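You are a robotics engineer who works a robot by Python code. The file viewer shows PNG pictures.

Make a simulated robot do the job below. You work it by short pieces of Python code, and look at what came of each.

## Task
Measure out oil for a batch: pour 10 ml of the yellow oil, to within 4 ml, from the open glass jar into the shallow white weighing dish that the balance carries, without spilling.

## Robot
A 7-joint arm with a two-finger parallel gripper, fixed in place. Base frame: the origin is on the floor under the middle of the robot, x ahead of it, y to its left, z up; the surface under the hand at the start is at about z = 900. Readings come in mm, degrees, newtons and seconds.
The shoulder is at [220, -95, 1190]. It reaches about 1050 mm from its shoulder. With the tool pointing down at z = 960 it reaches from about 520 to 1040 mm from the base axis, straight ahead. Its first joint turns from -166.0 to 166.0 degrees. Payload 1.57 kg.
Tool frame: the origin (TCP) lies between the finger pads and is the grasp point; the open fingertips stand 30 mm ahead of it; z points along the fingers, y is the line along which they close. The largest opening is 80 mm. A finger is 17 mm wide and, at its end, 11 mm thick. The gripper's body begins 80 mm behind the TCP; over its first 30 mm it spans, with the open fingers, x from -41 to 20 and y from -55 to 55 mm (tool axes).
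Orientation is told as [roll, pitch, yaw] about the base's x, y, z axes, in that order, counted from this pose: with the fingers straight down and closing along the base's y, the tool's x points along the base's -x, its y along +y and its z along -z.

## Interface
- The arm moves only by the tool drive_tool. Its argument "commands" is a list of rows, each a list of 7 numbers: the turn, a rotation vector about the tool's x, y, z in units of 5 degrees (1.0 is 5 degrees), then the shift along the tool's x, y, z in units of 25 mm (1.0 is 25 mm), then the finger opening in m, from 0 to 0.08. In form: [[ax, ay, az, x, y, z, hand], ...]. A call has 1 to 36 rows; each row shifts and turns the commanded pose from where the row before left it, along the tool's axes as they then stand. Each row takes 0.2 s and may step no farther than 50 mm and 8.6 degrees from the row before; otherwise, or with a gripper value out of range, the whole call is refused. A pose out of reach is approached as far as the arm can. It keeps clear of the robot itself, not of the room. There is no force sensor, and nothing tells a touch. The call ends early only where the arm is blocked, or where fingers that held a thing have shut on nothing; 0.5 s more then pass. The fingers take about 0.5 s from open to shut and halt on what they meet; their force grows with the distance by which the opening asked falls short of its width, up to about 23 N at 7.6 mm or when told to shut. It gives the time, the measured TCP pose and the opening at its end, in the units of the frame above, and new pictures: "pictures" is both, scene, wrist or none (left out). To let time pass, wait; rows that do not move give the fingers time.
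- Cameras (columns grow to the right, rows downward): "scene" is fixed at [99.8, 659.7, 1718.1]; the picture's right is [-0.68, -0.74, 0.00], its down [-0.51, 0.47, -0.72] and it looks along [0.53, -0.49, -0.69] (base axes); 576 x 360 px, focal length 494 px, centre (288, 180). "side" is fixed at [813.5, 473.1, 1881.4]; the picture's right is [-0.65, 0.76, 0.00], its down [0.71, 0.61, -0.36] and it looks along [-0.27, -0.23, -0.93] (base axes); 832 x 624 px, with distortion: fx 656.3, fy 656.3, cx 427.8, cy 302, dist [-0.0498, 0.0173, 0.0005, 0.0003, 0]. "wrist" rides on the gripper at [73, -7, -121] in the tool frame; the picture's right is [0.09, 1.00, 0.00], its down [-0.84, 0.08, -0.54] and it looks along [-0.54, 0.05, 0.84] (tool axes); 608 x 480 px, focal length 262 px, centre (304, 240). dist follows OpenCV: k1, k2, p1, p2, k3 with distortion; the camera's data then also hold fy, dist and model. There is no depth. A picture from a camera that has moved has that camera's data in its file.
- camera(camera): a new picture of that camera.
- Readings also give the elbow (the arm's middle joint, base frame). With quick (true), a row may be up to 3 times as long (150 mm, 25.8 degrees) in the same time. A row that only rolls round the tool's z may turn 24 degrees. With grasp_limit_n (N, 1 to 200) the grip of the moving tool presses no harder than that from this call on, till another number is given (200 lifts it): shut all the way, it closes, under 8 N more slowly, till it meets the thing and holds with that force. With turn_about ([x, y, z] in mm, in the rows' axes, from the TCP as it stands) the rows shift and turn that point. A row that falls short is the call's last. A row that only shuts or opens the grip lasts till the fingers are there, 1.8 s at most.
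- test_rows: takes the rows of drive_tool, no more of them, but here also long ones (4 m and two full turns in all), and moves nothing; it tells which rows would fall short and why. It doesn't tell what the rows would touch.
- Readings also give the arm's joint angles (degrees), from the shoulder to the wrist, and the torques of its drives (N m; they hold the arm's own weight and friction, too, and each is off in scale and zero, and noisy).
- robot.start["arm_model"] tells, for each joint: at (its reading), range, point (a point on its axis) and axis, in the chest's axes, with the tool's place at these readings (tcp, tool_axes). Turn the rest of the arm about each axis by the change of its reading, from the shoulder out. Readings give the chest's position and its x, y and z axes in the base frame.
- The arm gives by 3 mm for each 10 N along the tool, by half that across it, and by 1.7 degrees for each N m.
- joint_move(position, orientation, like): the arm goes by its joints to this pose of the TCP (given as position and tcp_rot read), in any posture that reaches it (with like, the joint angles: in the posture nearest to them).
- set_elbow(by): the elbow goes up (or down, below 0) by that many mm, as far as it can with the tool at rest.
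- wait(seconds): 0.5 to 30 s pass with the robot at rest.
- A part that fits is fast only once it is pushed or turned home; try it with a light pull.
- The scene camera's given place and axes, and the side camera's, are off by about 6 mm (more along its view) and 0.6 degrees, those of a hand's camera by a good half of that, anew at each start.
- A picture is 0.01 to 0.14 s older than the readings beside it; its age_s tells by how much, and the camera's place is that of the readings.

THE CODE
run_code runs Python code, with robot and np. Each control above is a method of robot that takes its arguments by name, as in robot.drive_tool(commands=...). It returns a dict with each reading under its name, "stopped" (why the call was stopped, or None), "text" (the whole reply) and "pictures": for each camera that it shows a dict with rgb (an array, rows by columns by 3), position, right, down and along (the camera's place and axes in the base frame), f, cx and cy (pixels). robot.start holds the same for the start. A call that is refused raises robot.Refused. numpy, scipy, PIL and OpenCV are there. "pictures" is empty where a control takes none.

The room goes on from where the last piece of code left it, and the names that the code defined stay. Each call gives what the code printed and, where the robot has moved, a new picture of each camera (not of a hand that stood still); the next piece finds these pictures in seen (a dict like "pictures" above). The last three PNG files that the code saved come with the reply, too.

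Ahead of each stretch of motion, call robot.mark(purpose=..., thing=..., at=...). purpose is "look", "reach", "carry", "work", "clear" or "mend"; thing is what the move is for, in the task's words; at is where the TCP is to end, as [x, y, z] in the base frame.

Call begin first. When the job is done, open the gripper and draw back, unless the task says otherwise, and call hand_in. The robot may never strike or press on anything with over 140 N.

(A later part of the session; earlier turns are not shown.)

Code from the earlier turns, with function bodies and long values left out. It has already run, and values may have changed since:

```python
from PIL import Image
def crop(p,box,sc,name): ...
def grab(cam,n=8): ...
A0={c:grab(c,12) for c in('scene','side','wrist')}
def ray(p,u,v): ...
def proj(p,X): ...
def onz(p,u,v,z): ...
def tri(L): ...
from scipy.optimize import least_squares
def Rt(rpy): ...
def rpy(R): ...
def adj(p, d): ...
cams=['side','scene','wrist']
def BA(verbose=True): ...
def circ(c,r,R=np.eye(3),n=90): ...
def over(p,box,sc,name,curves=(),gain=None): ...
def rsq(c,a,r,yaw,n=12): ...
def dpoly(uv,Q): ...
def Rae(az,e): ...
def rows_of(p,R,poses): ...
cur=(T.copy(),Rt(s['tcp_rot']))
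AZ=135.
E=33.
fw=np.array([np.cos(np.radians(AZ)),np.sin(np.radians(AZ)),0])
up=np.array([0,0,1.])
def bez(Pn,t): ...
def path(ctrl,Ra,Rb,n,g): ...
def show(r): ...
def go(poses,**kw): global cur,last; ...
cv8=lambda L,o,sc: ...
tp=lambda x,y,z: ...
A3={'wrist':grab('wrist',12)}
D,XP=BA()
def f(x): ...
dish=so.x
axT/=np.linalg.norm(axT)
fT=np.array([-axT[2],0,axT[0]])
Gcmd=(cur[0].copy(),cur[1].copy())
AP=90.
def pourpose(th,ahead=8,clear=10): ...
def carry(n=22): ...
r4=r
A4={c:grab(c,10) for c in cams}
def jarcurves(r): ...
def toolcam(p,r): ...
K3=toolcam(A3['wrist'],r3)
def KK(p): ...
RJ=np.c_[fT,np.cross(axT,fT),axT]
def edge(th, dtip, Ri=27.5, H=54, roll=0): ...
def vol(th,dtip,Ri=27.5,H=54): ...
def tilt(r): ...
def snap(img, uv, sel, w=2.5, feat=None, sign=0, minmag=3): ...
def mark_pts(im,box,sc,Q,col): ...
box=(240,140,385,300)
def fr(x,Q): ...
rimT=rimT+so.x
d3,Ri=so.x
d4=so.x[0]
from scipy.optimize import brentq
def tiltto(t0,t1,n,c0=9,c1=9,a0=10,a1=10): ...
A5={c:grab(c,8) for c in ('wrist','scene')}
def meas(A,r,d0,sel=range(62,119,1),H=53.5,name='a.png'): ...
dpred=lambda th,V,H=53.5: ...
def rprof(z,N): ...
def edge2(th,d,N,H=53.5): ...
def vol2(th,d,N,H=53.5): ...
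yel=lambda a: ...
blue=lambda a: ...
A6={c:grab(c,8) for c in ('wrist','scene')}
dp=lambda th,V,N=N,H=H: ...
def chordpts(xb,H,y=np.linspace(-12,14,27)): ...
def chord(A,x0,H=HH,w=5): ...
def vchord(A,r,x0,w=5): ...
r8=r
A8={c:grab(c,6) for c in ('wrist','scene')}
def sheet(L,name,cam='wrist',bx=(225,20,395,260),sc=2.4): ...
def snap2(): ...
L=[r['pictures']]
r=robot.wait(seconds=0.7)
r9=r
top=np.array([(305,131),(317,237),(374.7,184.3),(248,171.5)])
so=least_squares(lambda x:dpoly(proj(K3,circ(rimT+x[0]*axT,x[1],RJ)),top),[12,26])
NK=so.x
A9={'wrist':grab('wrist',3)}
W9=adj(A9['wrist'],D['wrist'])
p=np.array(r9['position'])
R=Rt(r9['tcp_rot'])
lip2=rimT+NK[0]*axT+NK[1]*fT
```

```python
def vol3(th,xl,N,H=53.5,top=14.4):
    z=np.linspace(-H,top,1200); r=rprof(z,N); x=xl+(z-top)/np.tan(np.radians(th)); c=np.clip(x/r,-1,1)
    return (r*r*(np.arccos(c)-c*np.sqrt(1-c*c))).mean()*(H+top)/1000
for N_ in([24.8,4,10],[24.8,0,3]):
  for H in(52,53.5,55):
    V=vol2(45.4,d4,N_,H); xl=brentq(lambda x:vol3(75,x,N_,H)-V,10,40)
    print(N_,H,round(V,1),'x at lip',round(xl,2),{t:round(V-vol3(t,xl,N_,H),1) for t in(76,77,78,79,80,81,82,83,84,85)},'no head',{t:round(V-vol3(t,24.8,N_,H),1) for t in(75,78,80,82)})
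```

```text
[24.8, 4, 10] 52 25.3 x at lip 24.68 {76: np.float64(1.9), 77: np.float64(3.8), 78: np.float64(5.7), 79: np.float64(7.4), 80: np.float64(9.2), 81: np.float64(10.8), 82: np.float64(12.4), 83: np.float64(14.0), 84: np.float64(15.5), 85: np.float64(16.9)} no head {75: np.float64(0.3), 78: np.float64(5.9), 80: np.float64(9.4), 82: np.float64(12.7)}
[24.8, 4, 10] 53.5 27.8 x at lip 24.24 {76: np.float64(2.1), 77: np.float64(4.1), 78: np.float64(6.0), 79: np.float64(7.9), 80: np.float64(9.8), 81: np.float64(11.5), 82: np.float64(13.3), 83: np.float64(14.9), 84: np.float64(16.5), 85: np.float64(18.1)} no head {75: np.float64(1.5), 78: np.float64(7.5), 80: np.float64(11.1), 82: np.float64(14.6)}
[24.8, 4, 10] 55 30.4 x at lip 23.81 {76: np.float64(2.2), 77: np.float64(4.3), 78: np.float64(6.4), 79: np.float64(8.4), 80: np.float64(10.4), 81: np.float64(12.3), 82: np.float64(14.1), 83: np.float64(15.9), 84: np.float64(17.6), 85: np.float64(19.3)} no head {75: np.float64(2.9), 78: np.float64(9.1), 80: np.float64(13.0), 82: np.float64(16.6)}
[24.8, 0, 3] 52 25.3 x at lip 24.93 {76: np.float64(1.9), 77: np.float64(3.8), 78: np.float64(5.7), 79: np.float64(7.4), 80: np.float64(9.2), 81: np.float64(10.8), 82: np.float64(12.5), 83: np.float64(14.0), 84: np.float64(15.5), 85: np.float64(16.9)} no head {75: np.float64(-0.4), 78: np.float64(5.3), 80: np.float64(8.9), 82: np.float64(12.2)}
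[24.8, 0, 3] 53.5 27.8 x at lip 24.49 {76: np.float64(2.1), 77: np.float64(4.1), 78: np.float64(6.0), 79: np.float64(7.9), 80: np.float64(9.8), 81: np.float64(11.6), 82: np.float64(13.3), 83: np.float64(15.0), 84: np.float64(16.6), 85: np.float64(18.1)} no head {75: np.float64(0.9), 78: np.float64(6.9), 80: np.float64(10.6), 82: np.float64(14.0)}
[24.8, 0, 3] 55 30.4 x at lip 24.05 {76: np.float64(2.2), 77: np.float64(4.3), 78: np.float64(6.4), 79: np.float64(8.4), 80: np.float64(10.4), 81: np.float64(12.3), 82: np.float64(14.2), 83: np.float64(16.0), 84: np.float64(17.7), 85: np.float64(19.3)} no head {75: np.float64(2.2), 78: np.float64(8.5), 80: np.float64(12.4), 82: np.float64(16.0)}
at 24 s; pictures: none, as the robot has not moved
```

```python
n=13; Lp=[]
for k in range(1,n+1):
    u=(1-np.cos(np.pi*k/n))/2; v=(1-np.cos(np.pi*min(k/6,1)))/2
    Lp.append(pourpose(75+4.8*u,14-19*v,9-1*u))
print([round((Lp[-1][0]+Lp[-1][1]@np.array([sx*8.5,30,30]))[2],1) for sx in(1,-1)])
robot.mark(purpose='work',thing='pour 10 ml of the yellow oil into the weighing dish',at=Lp[-1][0].round(1).tolist())
r=go(Lp,pictures='both'); L=[r['pictures']]; print(tilt(r))
r=robot.wait(seconds=1.5); L.append(snap2()); r10=r; A10=L[-1]; print(tilt(r),r['clock'])
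sheet(L,'a.png',bx=(225,0,395,260),sc=4); sheet(L,'b.png','scene',(110,150,190,235),8)
```

```text
[np.float64(1018.7), np.float64(1025.3)]
{'stopped': None, 'clock': 26.6, 'position': [790.8, 370.6, 1051.2], 'tcp_rot': [-0.2, -22.9, -90.0], 'gripper_width': 57.9, 'joint angles': [-55.2, 69.0, -35.4, 40.9, -20.4, 109.1, 89.5], 'joint torques': [0.35, -37.01, -5.43, -9.32, -0.43, 0.18, -0.05], 'elbow': [478.9, 235.1, 1316.0]}
err [ 0.5 -0.3  1.6] [ 0.2 -0.1  0. ]
79.90021774826037
79.90021774826037 28.1
at 28 s; pictures: scene, wrist, side, a.png, b.png
```

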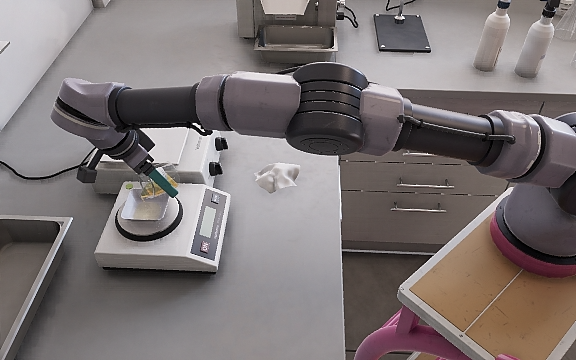

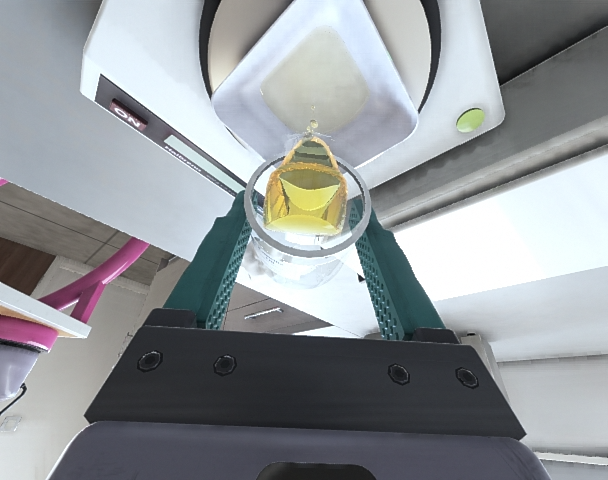

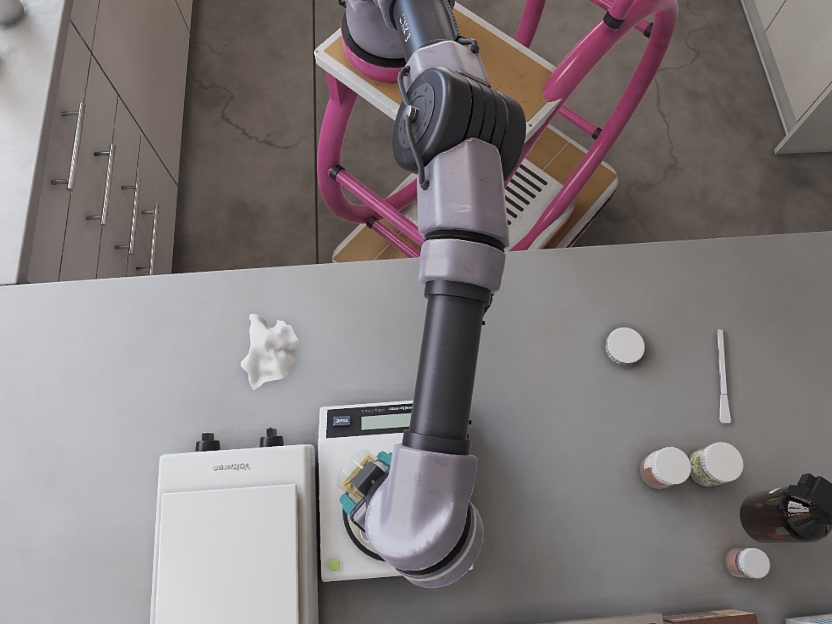

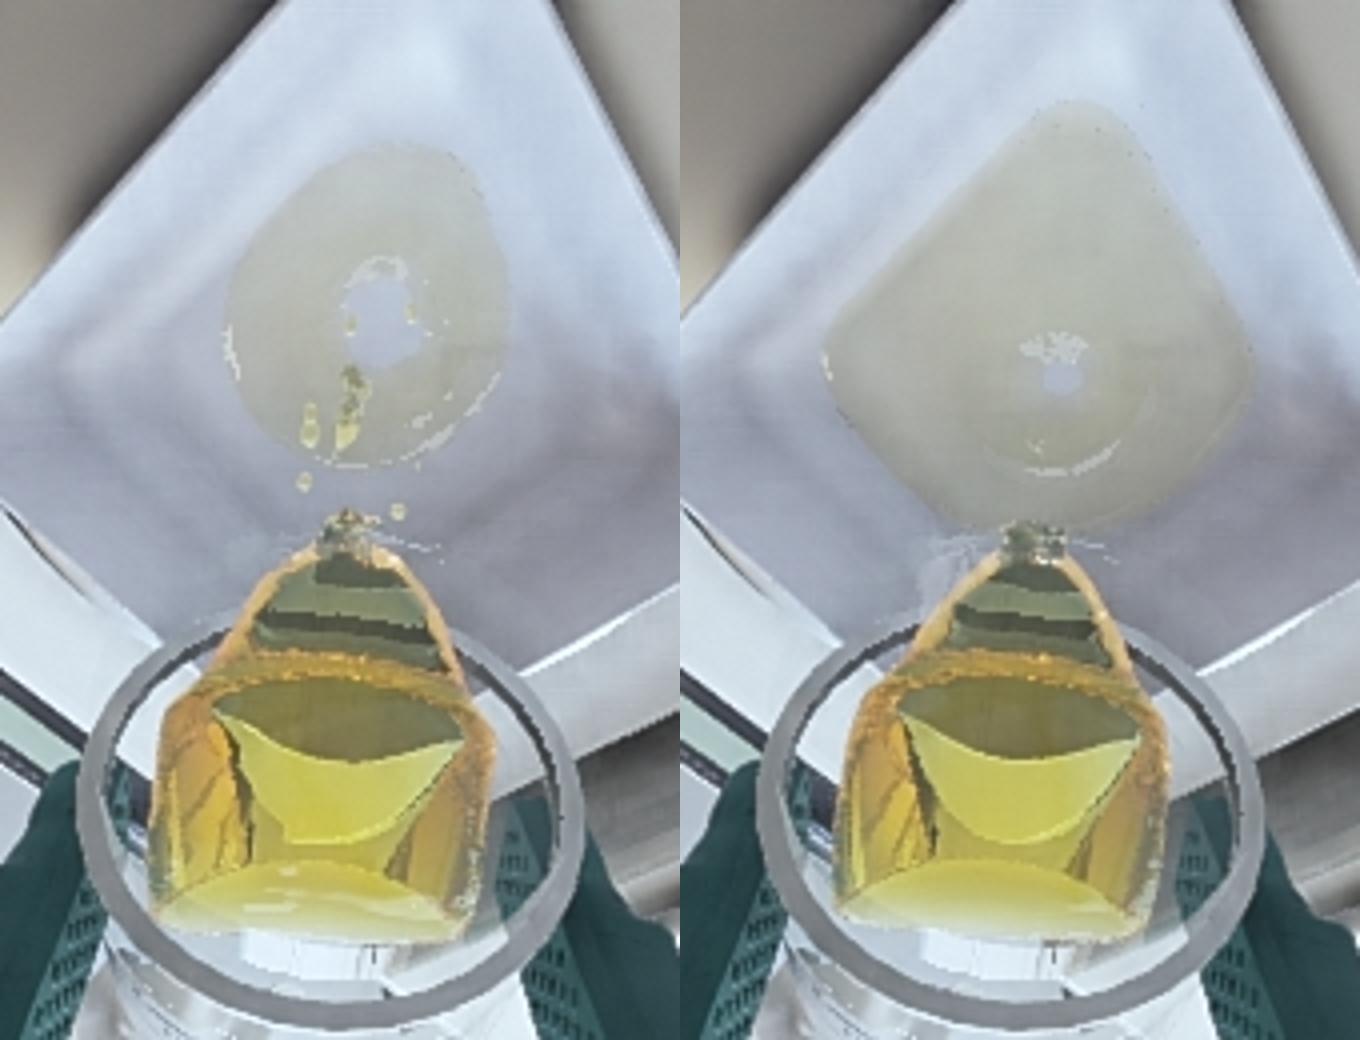

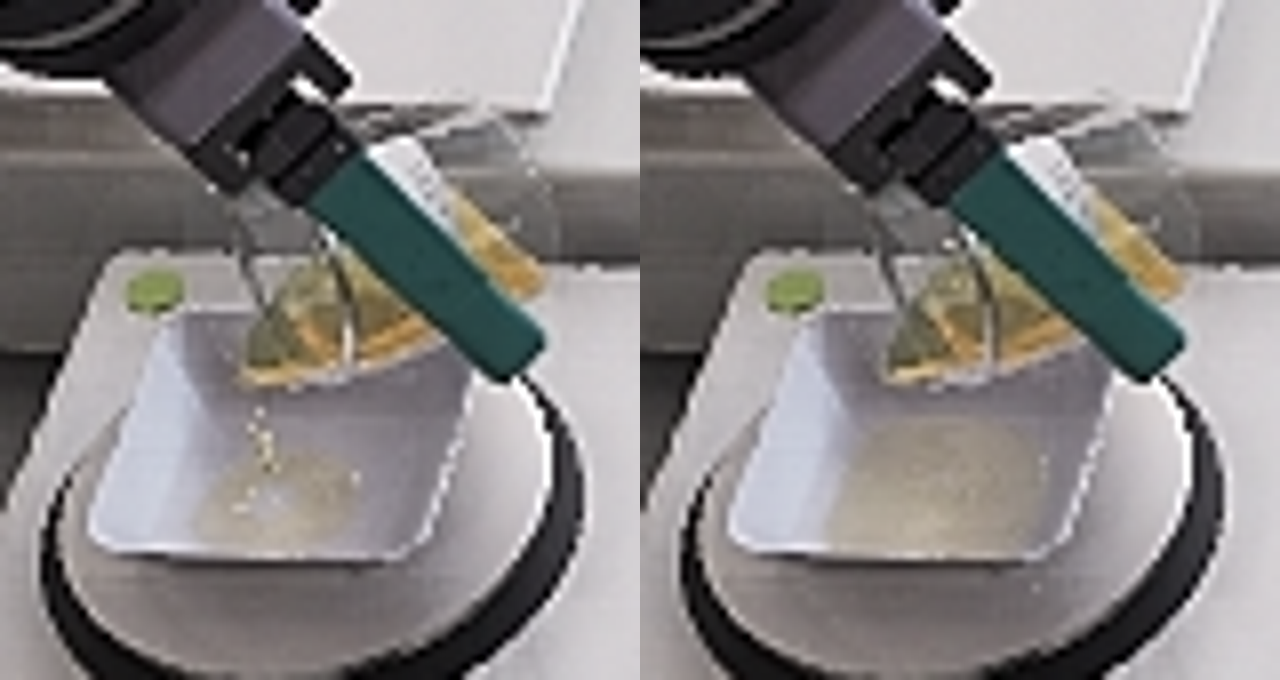

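```python
r=robot.wait(seconds=1.5); r11=r; print(tilt(r),r['clock'])
A11={c:grab(c,5) for c in ('wrist','scene')}
N=[24.8,4,10]
ratio=lambda a:200*(a[...,2]+5)/((a[...,0]+a[...,1])/2+5)
def sidefit(A,th,V,z0=-36,z1=-13):
    img=A['wrist'].get('rgbf',A['wrist']['rgb'].astype(float))
    xl=brentq(lambda x:vol3(th,x,N)-V,5,90); d=-14.4-(Ri-xl)*np.tan(np.radians(th))
    X,z=edge2(th,d,N); sel=np.where((z>z0)&(z<z1))[0]
    Q=snap(img,proj(K3,X),sel,3.5,feat=ratio,sign=1,minmag=5)
    so=least_squares(lambda x:dpoly(proj(K3,edge2(th,x[0],N)[0])+[x[1],0],Q),[d,0],loss='soft_l1',f_scale=.4,diff_step=1e-3); d=so.x[0]
    xl=Ri+(14.4+d)/np.tan(np.radians(th)); print('tilt %.1f d %.1f xl %.2f V %.1f du %.1f n %d rms %.2f'%(th,d,xl,vol3(th,xl,N),so.x[1],len(Q),so.fun.std())); return d,Q
for A,th,V in((A5,60,27.5),(A6,68,27.5),(A8,73.4,27.5),(A9,75.2,27.5),(L[0],79.9,22),(A10,79.9,20),(A11,79.9,19)): d,Q=sidefit(A,th,V)
bx=(225,0,395,260); im=over(KK(A11['wrist']),bx,5,'a.png',[(edge2(79.9,d,N)[0],'blue')],(50,240)); mark_pts(im,bx,5,Q,'red'); im.save('a.png')
over(A11['scene'],(100,150,200,250),10,'b.png');
```

```text
79.90021774826037 32.5
tilt 60.0 d 3.1 xl 38.03 V 27.7 du 0.3 n 68 rms 0.41
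tilt 68.0 d -9.6 xl 29.89 V 28.1 du 0.4 n 44 rms 0.73
tilt 73.4 d -24.2 xl 25.02 V 29.0 du 0.5 n 32 rms 0.72
tilt 75.2 d -30.2 xl 23.78 V 28.7 du 0.5 n 29 rms 0.64
tilt 79.9 d -51.3 xl 21.37 V 26.1 du -0.1 n 19 rms 0.86
tilt 79.9 d -44.8 xl 22.54 V 22.8 du 0.5 n 18 rms 1.05
tilt 79.9 d -38.4 xl 23.68 V 19.7 du 0.6 n 22 rms 1.13
at 33 s; pictures: scene, wrist, side, a.png, b.png
```

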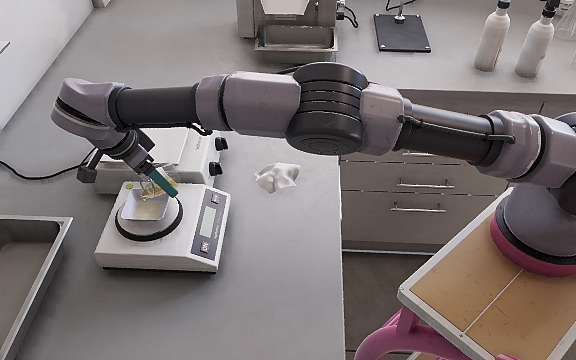

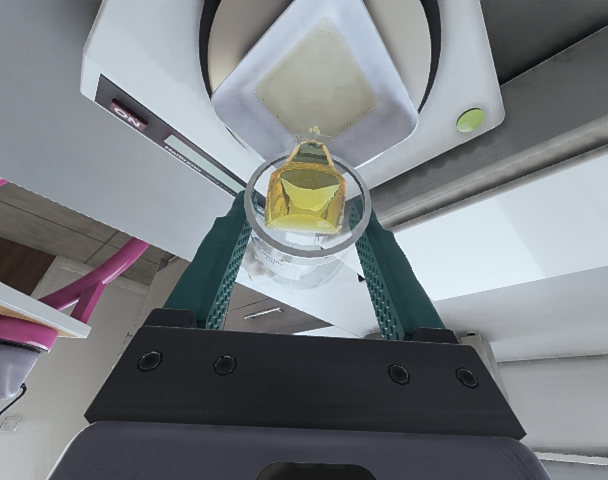

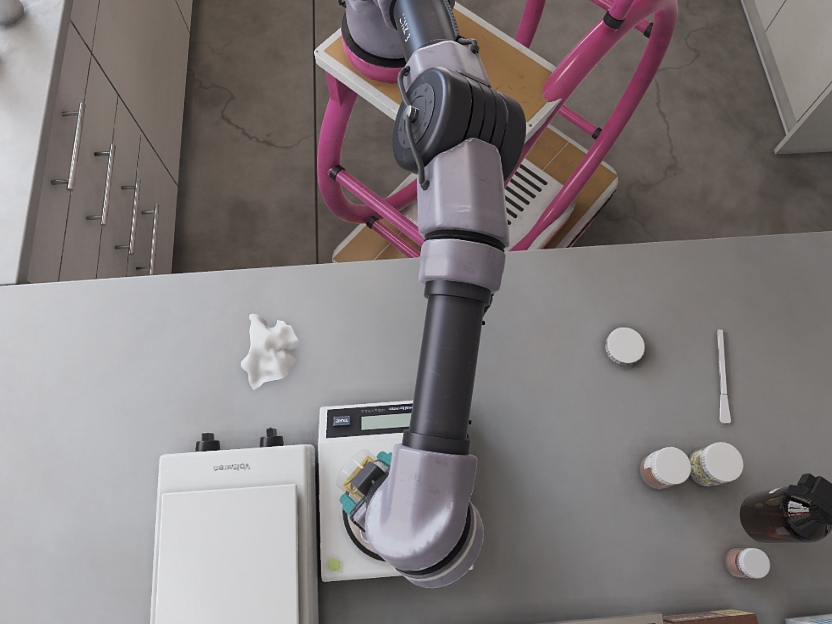

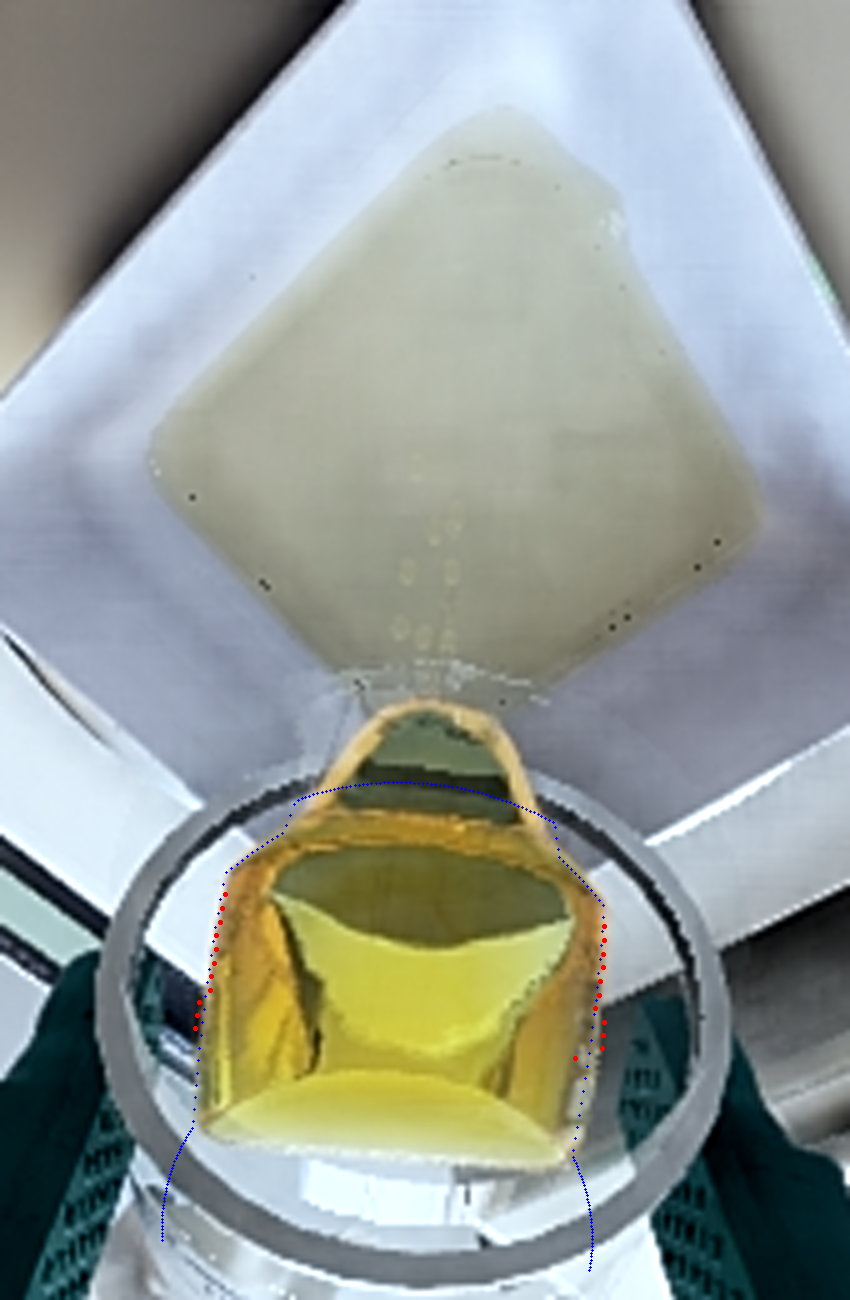

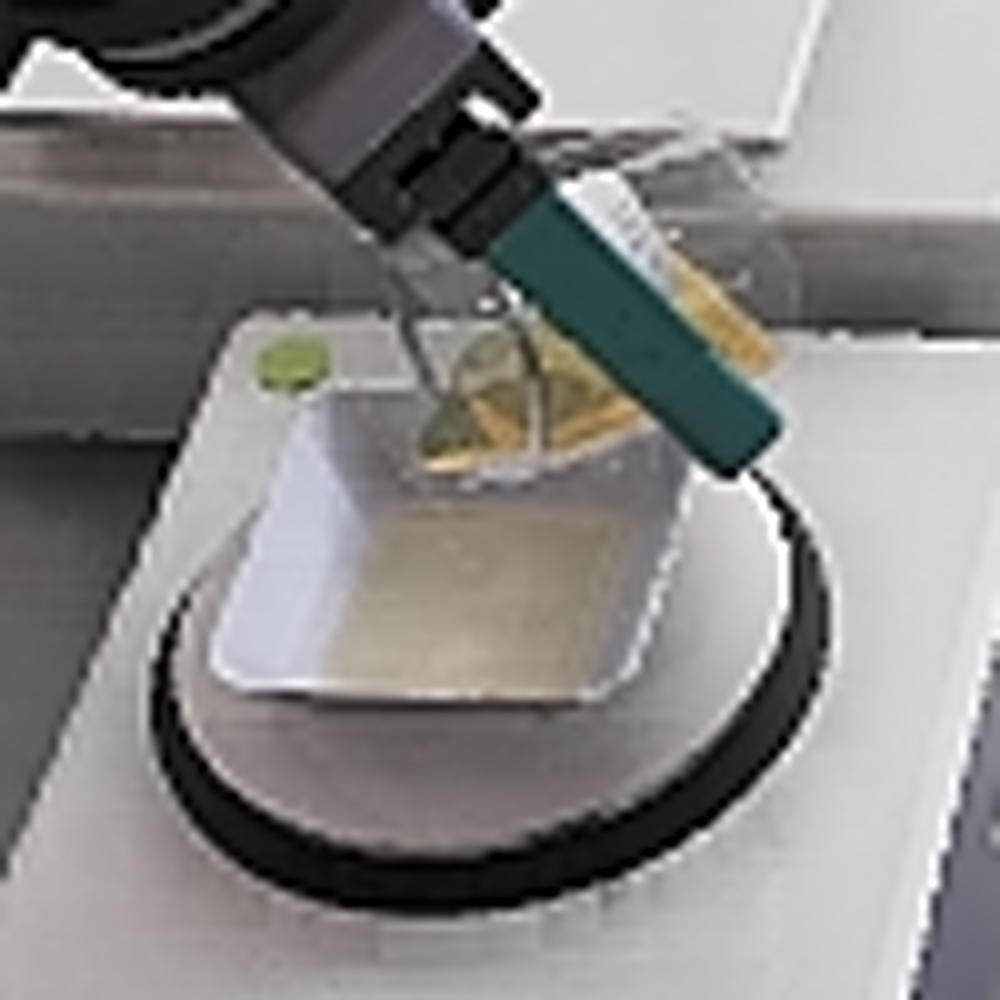

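```python
r=robot.wait(seconds=0.5); print(r['clock'])
A12={'wrist':grab('wrist',4)}
d,Q=sidefit(A12,79.9,19)
for A,th,V in((A6,68,27.5),(A8,73.4,27.5),(A9,75.2,27.5),(A11,79.9,19),(A12,79.9,19)): d,Q=sidefit(A,th,V,-28,-12)
im=over(KK(A12['wrist']),bx,5,'a.png',[],(50,240)); mark_pts(im,bx,5,Q,'red'); im.save('a.png')
```

```text
36.1
tilt 79.9 d -35.6 xl 24.17 V 18.4 du 0.5 n 21 rms 1.25
tilt 68.0 d -9.2 xl 30.04 V 27.7 du 0.4 n 34 rms 0.27
tilt 73.4 d -23.8 xl 25.15 V 28.7 du 0.5 n 24 rms 0.30
tilt 75.2 d -29.8 xl 23.89 V 28.4 du 0.5 n 22 rms 0.14
tilt 79.9 d -38.0 xl 23.74 V 19.5 du 0.6 n 16 rms 0.45
tilt 79.9 d -35.3 xl 24.23 V 18.3 du 0.6 n 16 rms 0.64
at 36 s; pictures: scene, wrist, side, a.png
```

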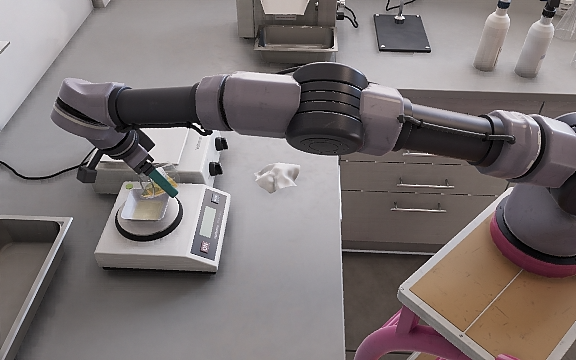

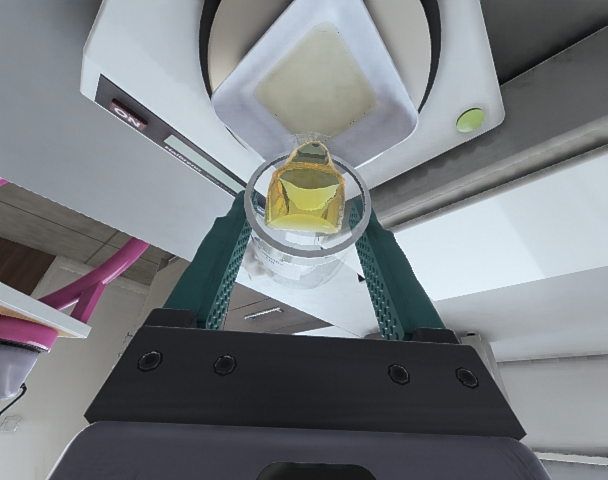

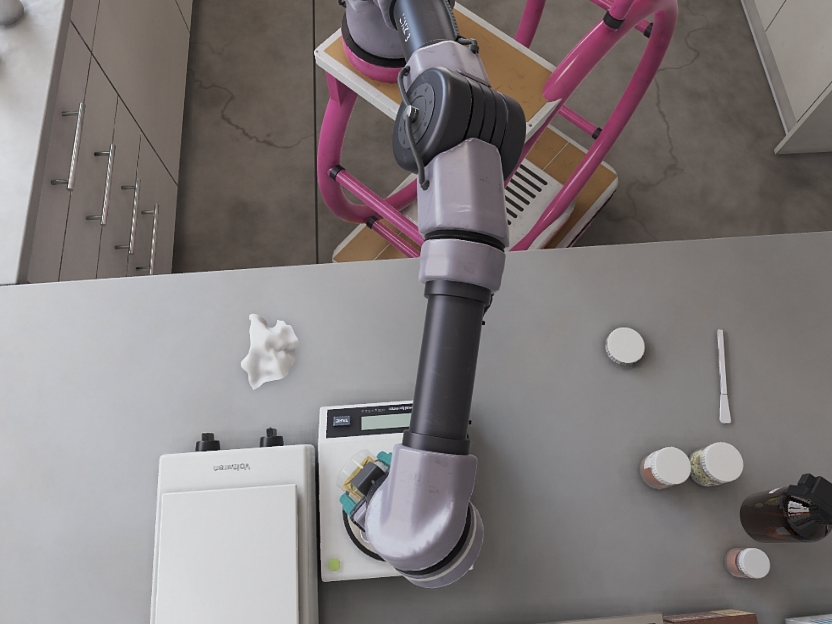

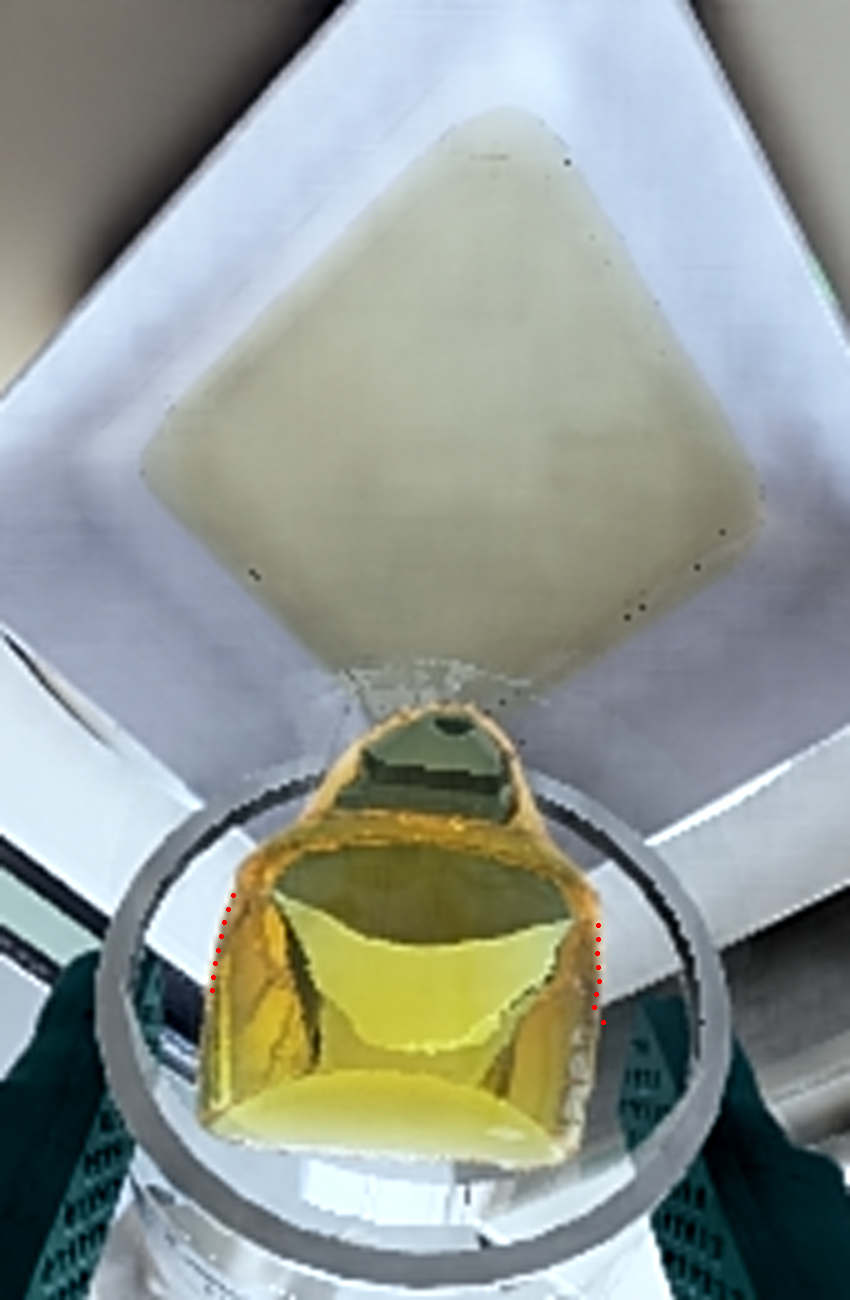

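```python
Lb=tiltto(79.8,45,10,8,18,-5,0)
robot.mark(purpose='work',thing='end the pour: tip the glass jar back over the weighing dish',at=Lb[-1][0].round(1).tolist())
r=go(Lb); r13=r
A13={c:grab(c,8) for c in ('wrist','scene')}
da=meas(A4,r4,d4,name='b.png')
db=meas(A13,r13,dpred(tilt(r13),18))
```

```text
{'stopped': None, 'clock': 38.3, 'position': [790.3, 364.2, 1068.6], 'tcp_rot': [-0.1, 11.8, -90.2], 'gripper_width': 57.9, 'joint angles': [-48.1, 49.7, -22.0, 72.7, 13.8, 66.8, 89.2], 'joint torques': [0.1, -32.21, -3.49, -10.01, 0.27, 0.15, -0.06], 'elbow': [469.5, 157.5, 1440.2]}
err [0.  1.1 1.2] [ 0.06 -0.2   0.2 ]
tilt 45.40 tip 16.31 V 27.75 n 57 rms 0.49
tilt 45.20 tip 22.83 V 17.93 n 56 rms 0.67
at 39 s; pictures: scene, wrist, side, b.png, a.png
```

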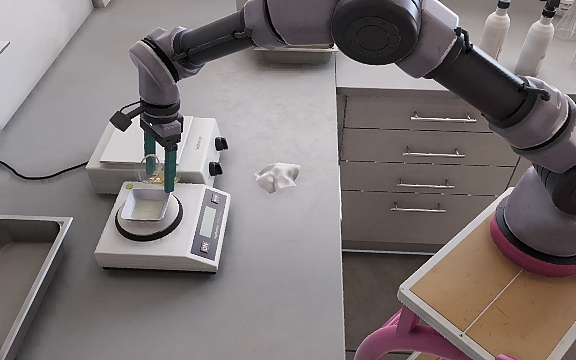

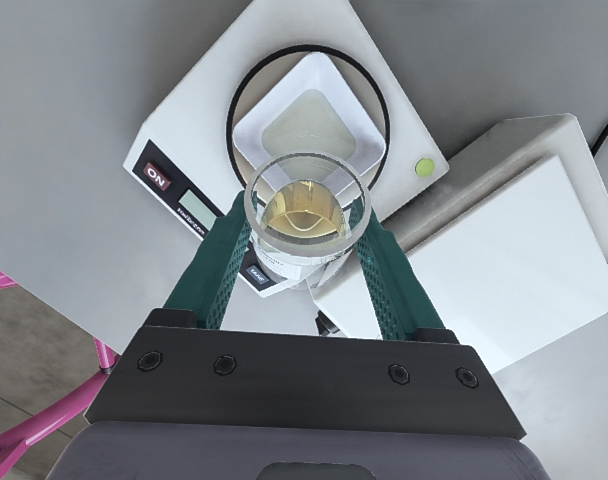

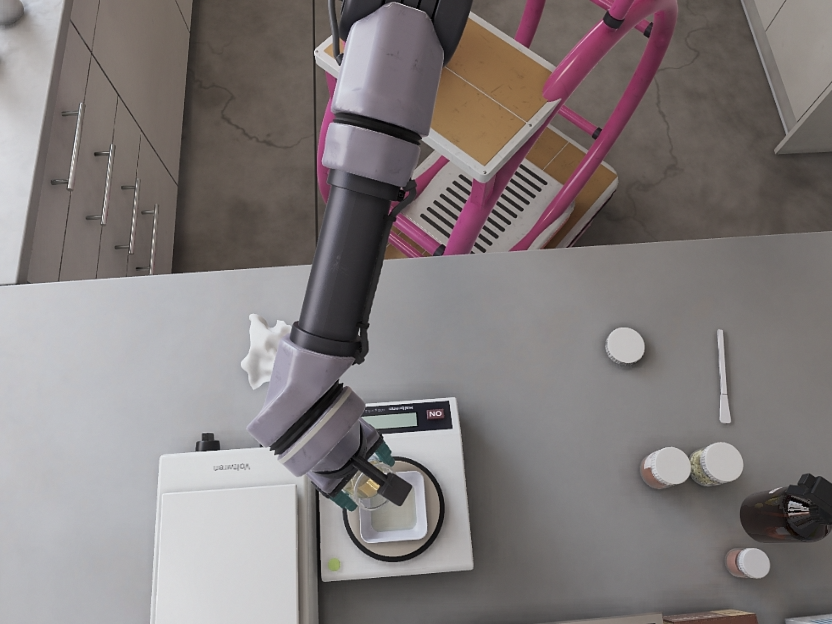

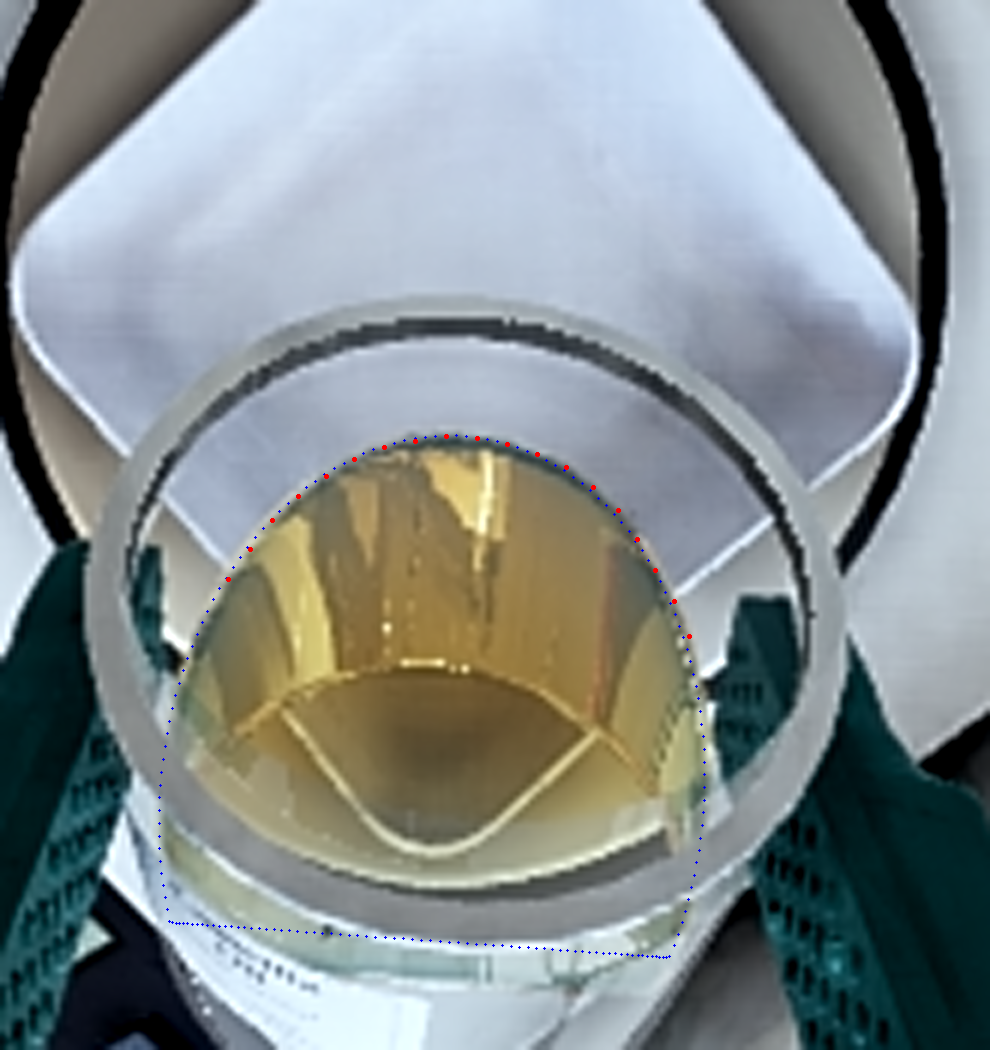

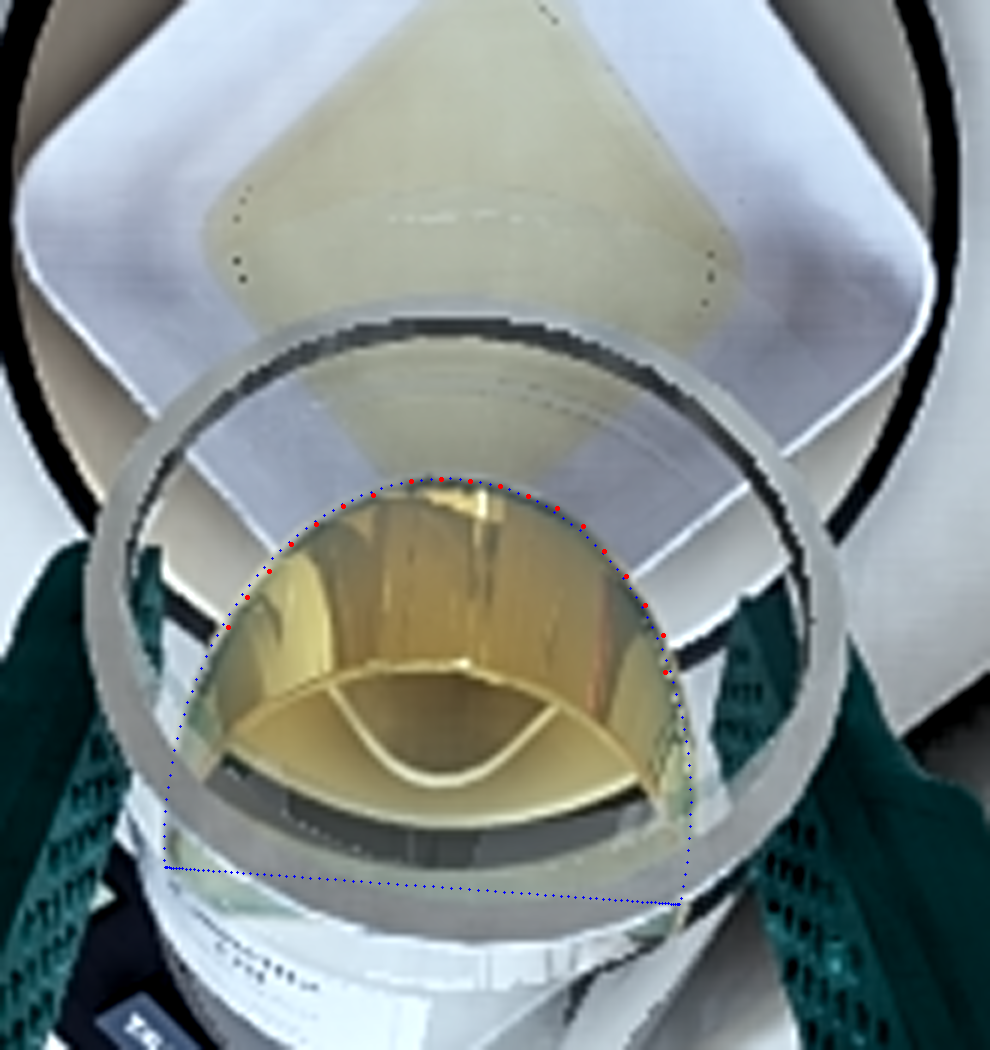

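```python
n=24; ps=cur[0].copy(); pe=Gcmd[0]-0.5*up
Lr=[]
for k,(p,_,g) in enumerate(path([ps,ps+[-130,-20,45],pe+150*up,pe],cur[1],Gcmd[1],n,0.0)):
    u=1-(1-np.cos(np.pi*(k+1)/n))/2; a=np.clip((u-.06)/.94,0,1); b=np.clip((u-.45)/.55,0,1)**1.6
    Lr.append((p,Rae(AZ+(AP-AZ)*a,E+45*b),g))
robot.mark(purpose='carry',thing='open glass jar back to its place',at=pe.round(1).tolist())
r=go(Lr); r14=r
A14={'wrist':grab('wrist',10)}
over(KK(A14['wrist']),box,7,'a.png',[(edge(0,d3,Ri),'blue'),(circ(rimT,29.6,RJ),'red')],(50,240));
```

```text
{'stopped': None, 'clock': 44.3, 'position': [439.5, 320.1, 934.4], 'tcp_rot': [-0.4, 57.1, -45.4], 'gripper_width': 57.9, 'joint angles': [-22.9, 52.6, 18.3, 122.1, 56.3, 52.3, -0.4], 'joint torques': [-0.67, -23.8, 2.4, -3.3, 0.25, 0.35, -0.2], 'elbow': [554.6, 61.7, 1425.5]}
err [ 0.2 -1.1  2.9] [0.06 0.1  0.22]
at 44 s; pictures: scene, wrist, side, a.png
```

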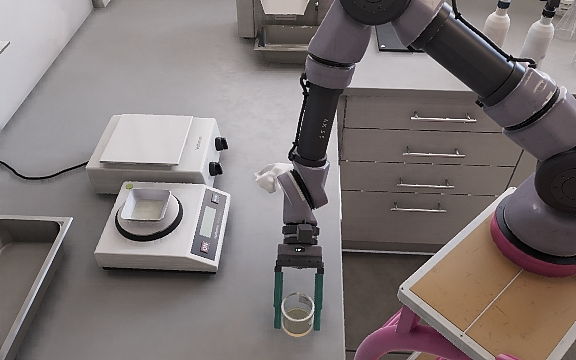

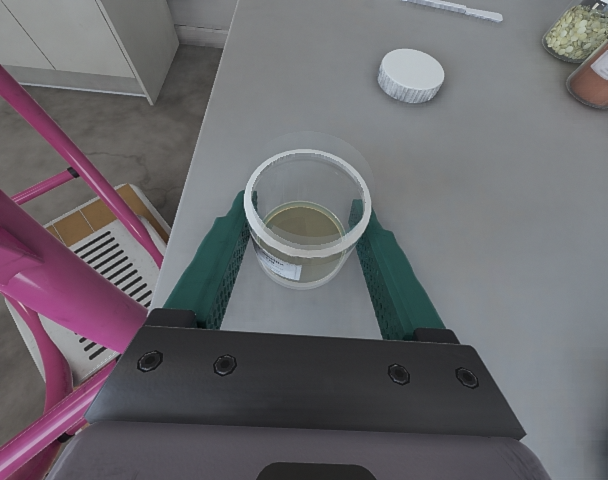

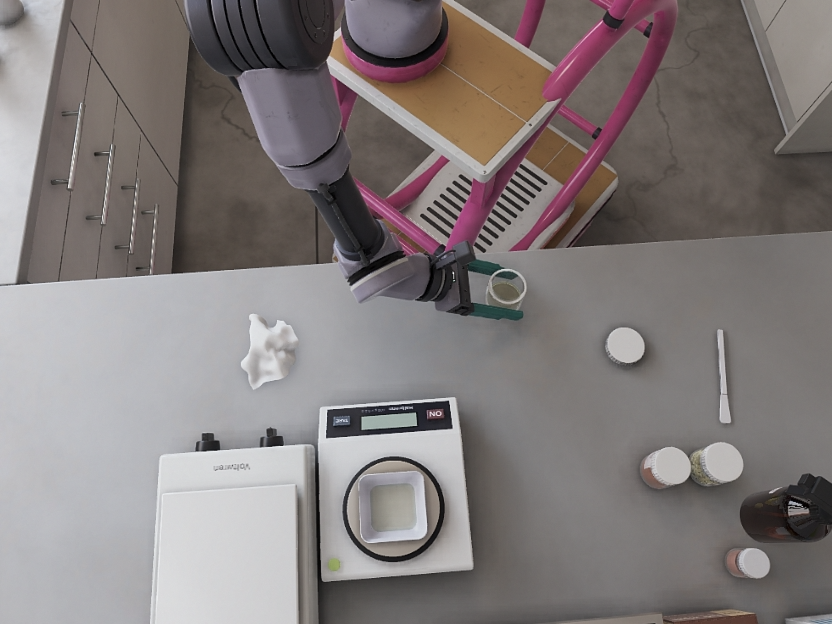

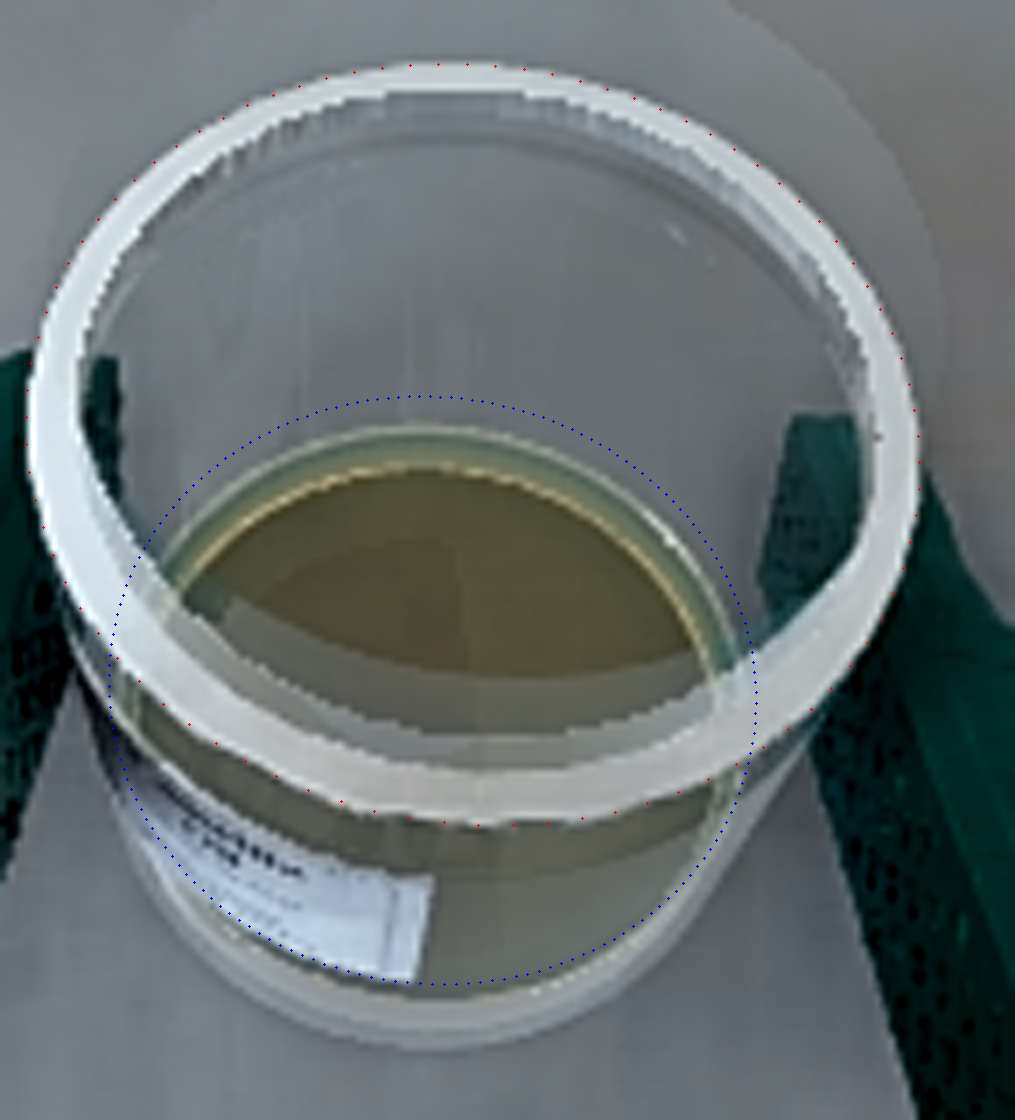

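```python
def lev(A,d0):
    Q=snap(A['wrist']['rgbf'],proj(K3,edge(0,d0,Ri)),list(range(70,111)),1.8,sign=-1,minmag=3)
    so=least_squares(lambda x:dpoly(proj(K3,edge(0,x[0],Ri)),Q),[d0],loss='soft_l1',f_scale=.3); return so.x[0]
a,b=lev(A3,40.5),lev(A14,45); print(a,b,b-a,np.pi*Ri**2*(b-a)/1000)
```

```text
40.524818095376574 44.87728590669035 4.3524678113137725 10.680989495054055
at 44 s; pictures: none, as the robot has not moved
```

```python
pe=cur[0]-95*fw+135*up
robot.mark(purpose='clear',thing='open glass jar',at=pe.round(1).tolist())
r=go([(cur[0],cur[1],.08)]+path([cur[0],cur[0]-65*fw+35*up,pe],cur[1],cur[1],9,.08))
A15={c:grab(c,8) for c in cams}
def pair(c,bx,sc,name):
    ims=[Image.fromarray(A[c]['rgb']).crop(bx).resize(((bx[2]-bx[0])*sc,(bx[3]-bx[1])*sc),Image.BICUBIC) for A in(A0,A15)]
    im=Image.new('RGB',(2*ims[0].width,ims[0].height)); im.paste(ims[0],(0,0)); im.paste(ims[1],(ims[0].width,0)); im.save(name)
pair('side',(305,260,545,595),3,'a.png'); pair('scene',(88,170,238,280),5,'b.png')
```

```text
{'stopped': None, 'clock': 47.2, 'position': [507.0, 254.4, 1067.3], 'tcp_rot': [-0.7, 57.2, -45.7], 'gripper_width': 80.1, 'joint angles': [-15.1, 35.2, 14.8, 121.7, 35.1, 71.0, 10.2], 'joint torques': [0.31, -23.33, 1.85, -5.44, 0.44, 0.82, -0.04], 'elbow': [492.6, -11.5, 1523.9]}
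err [0.5 0.4 0.8] [0.11 0.2  0.38]
at 47 s; pictures: scene, wrist, side, a.png, b.png
```

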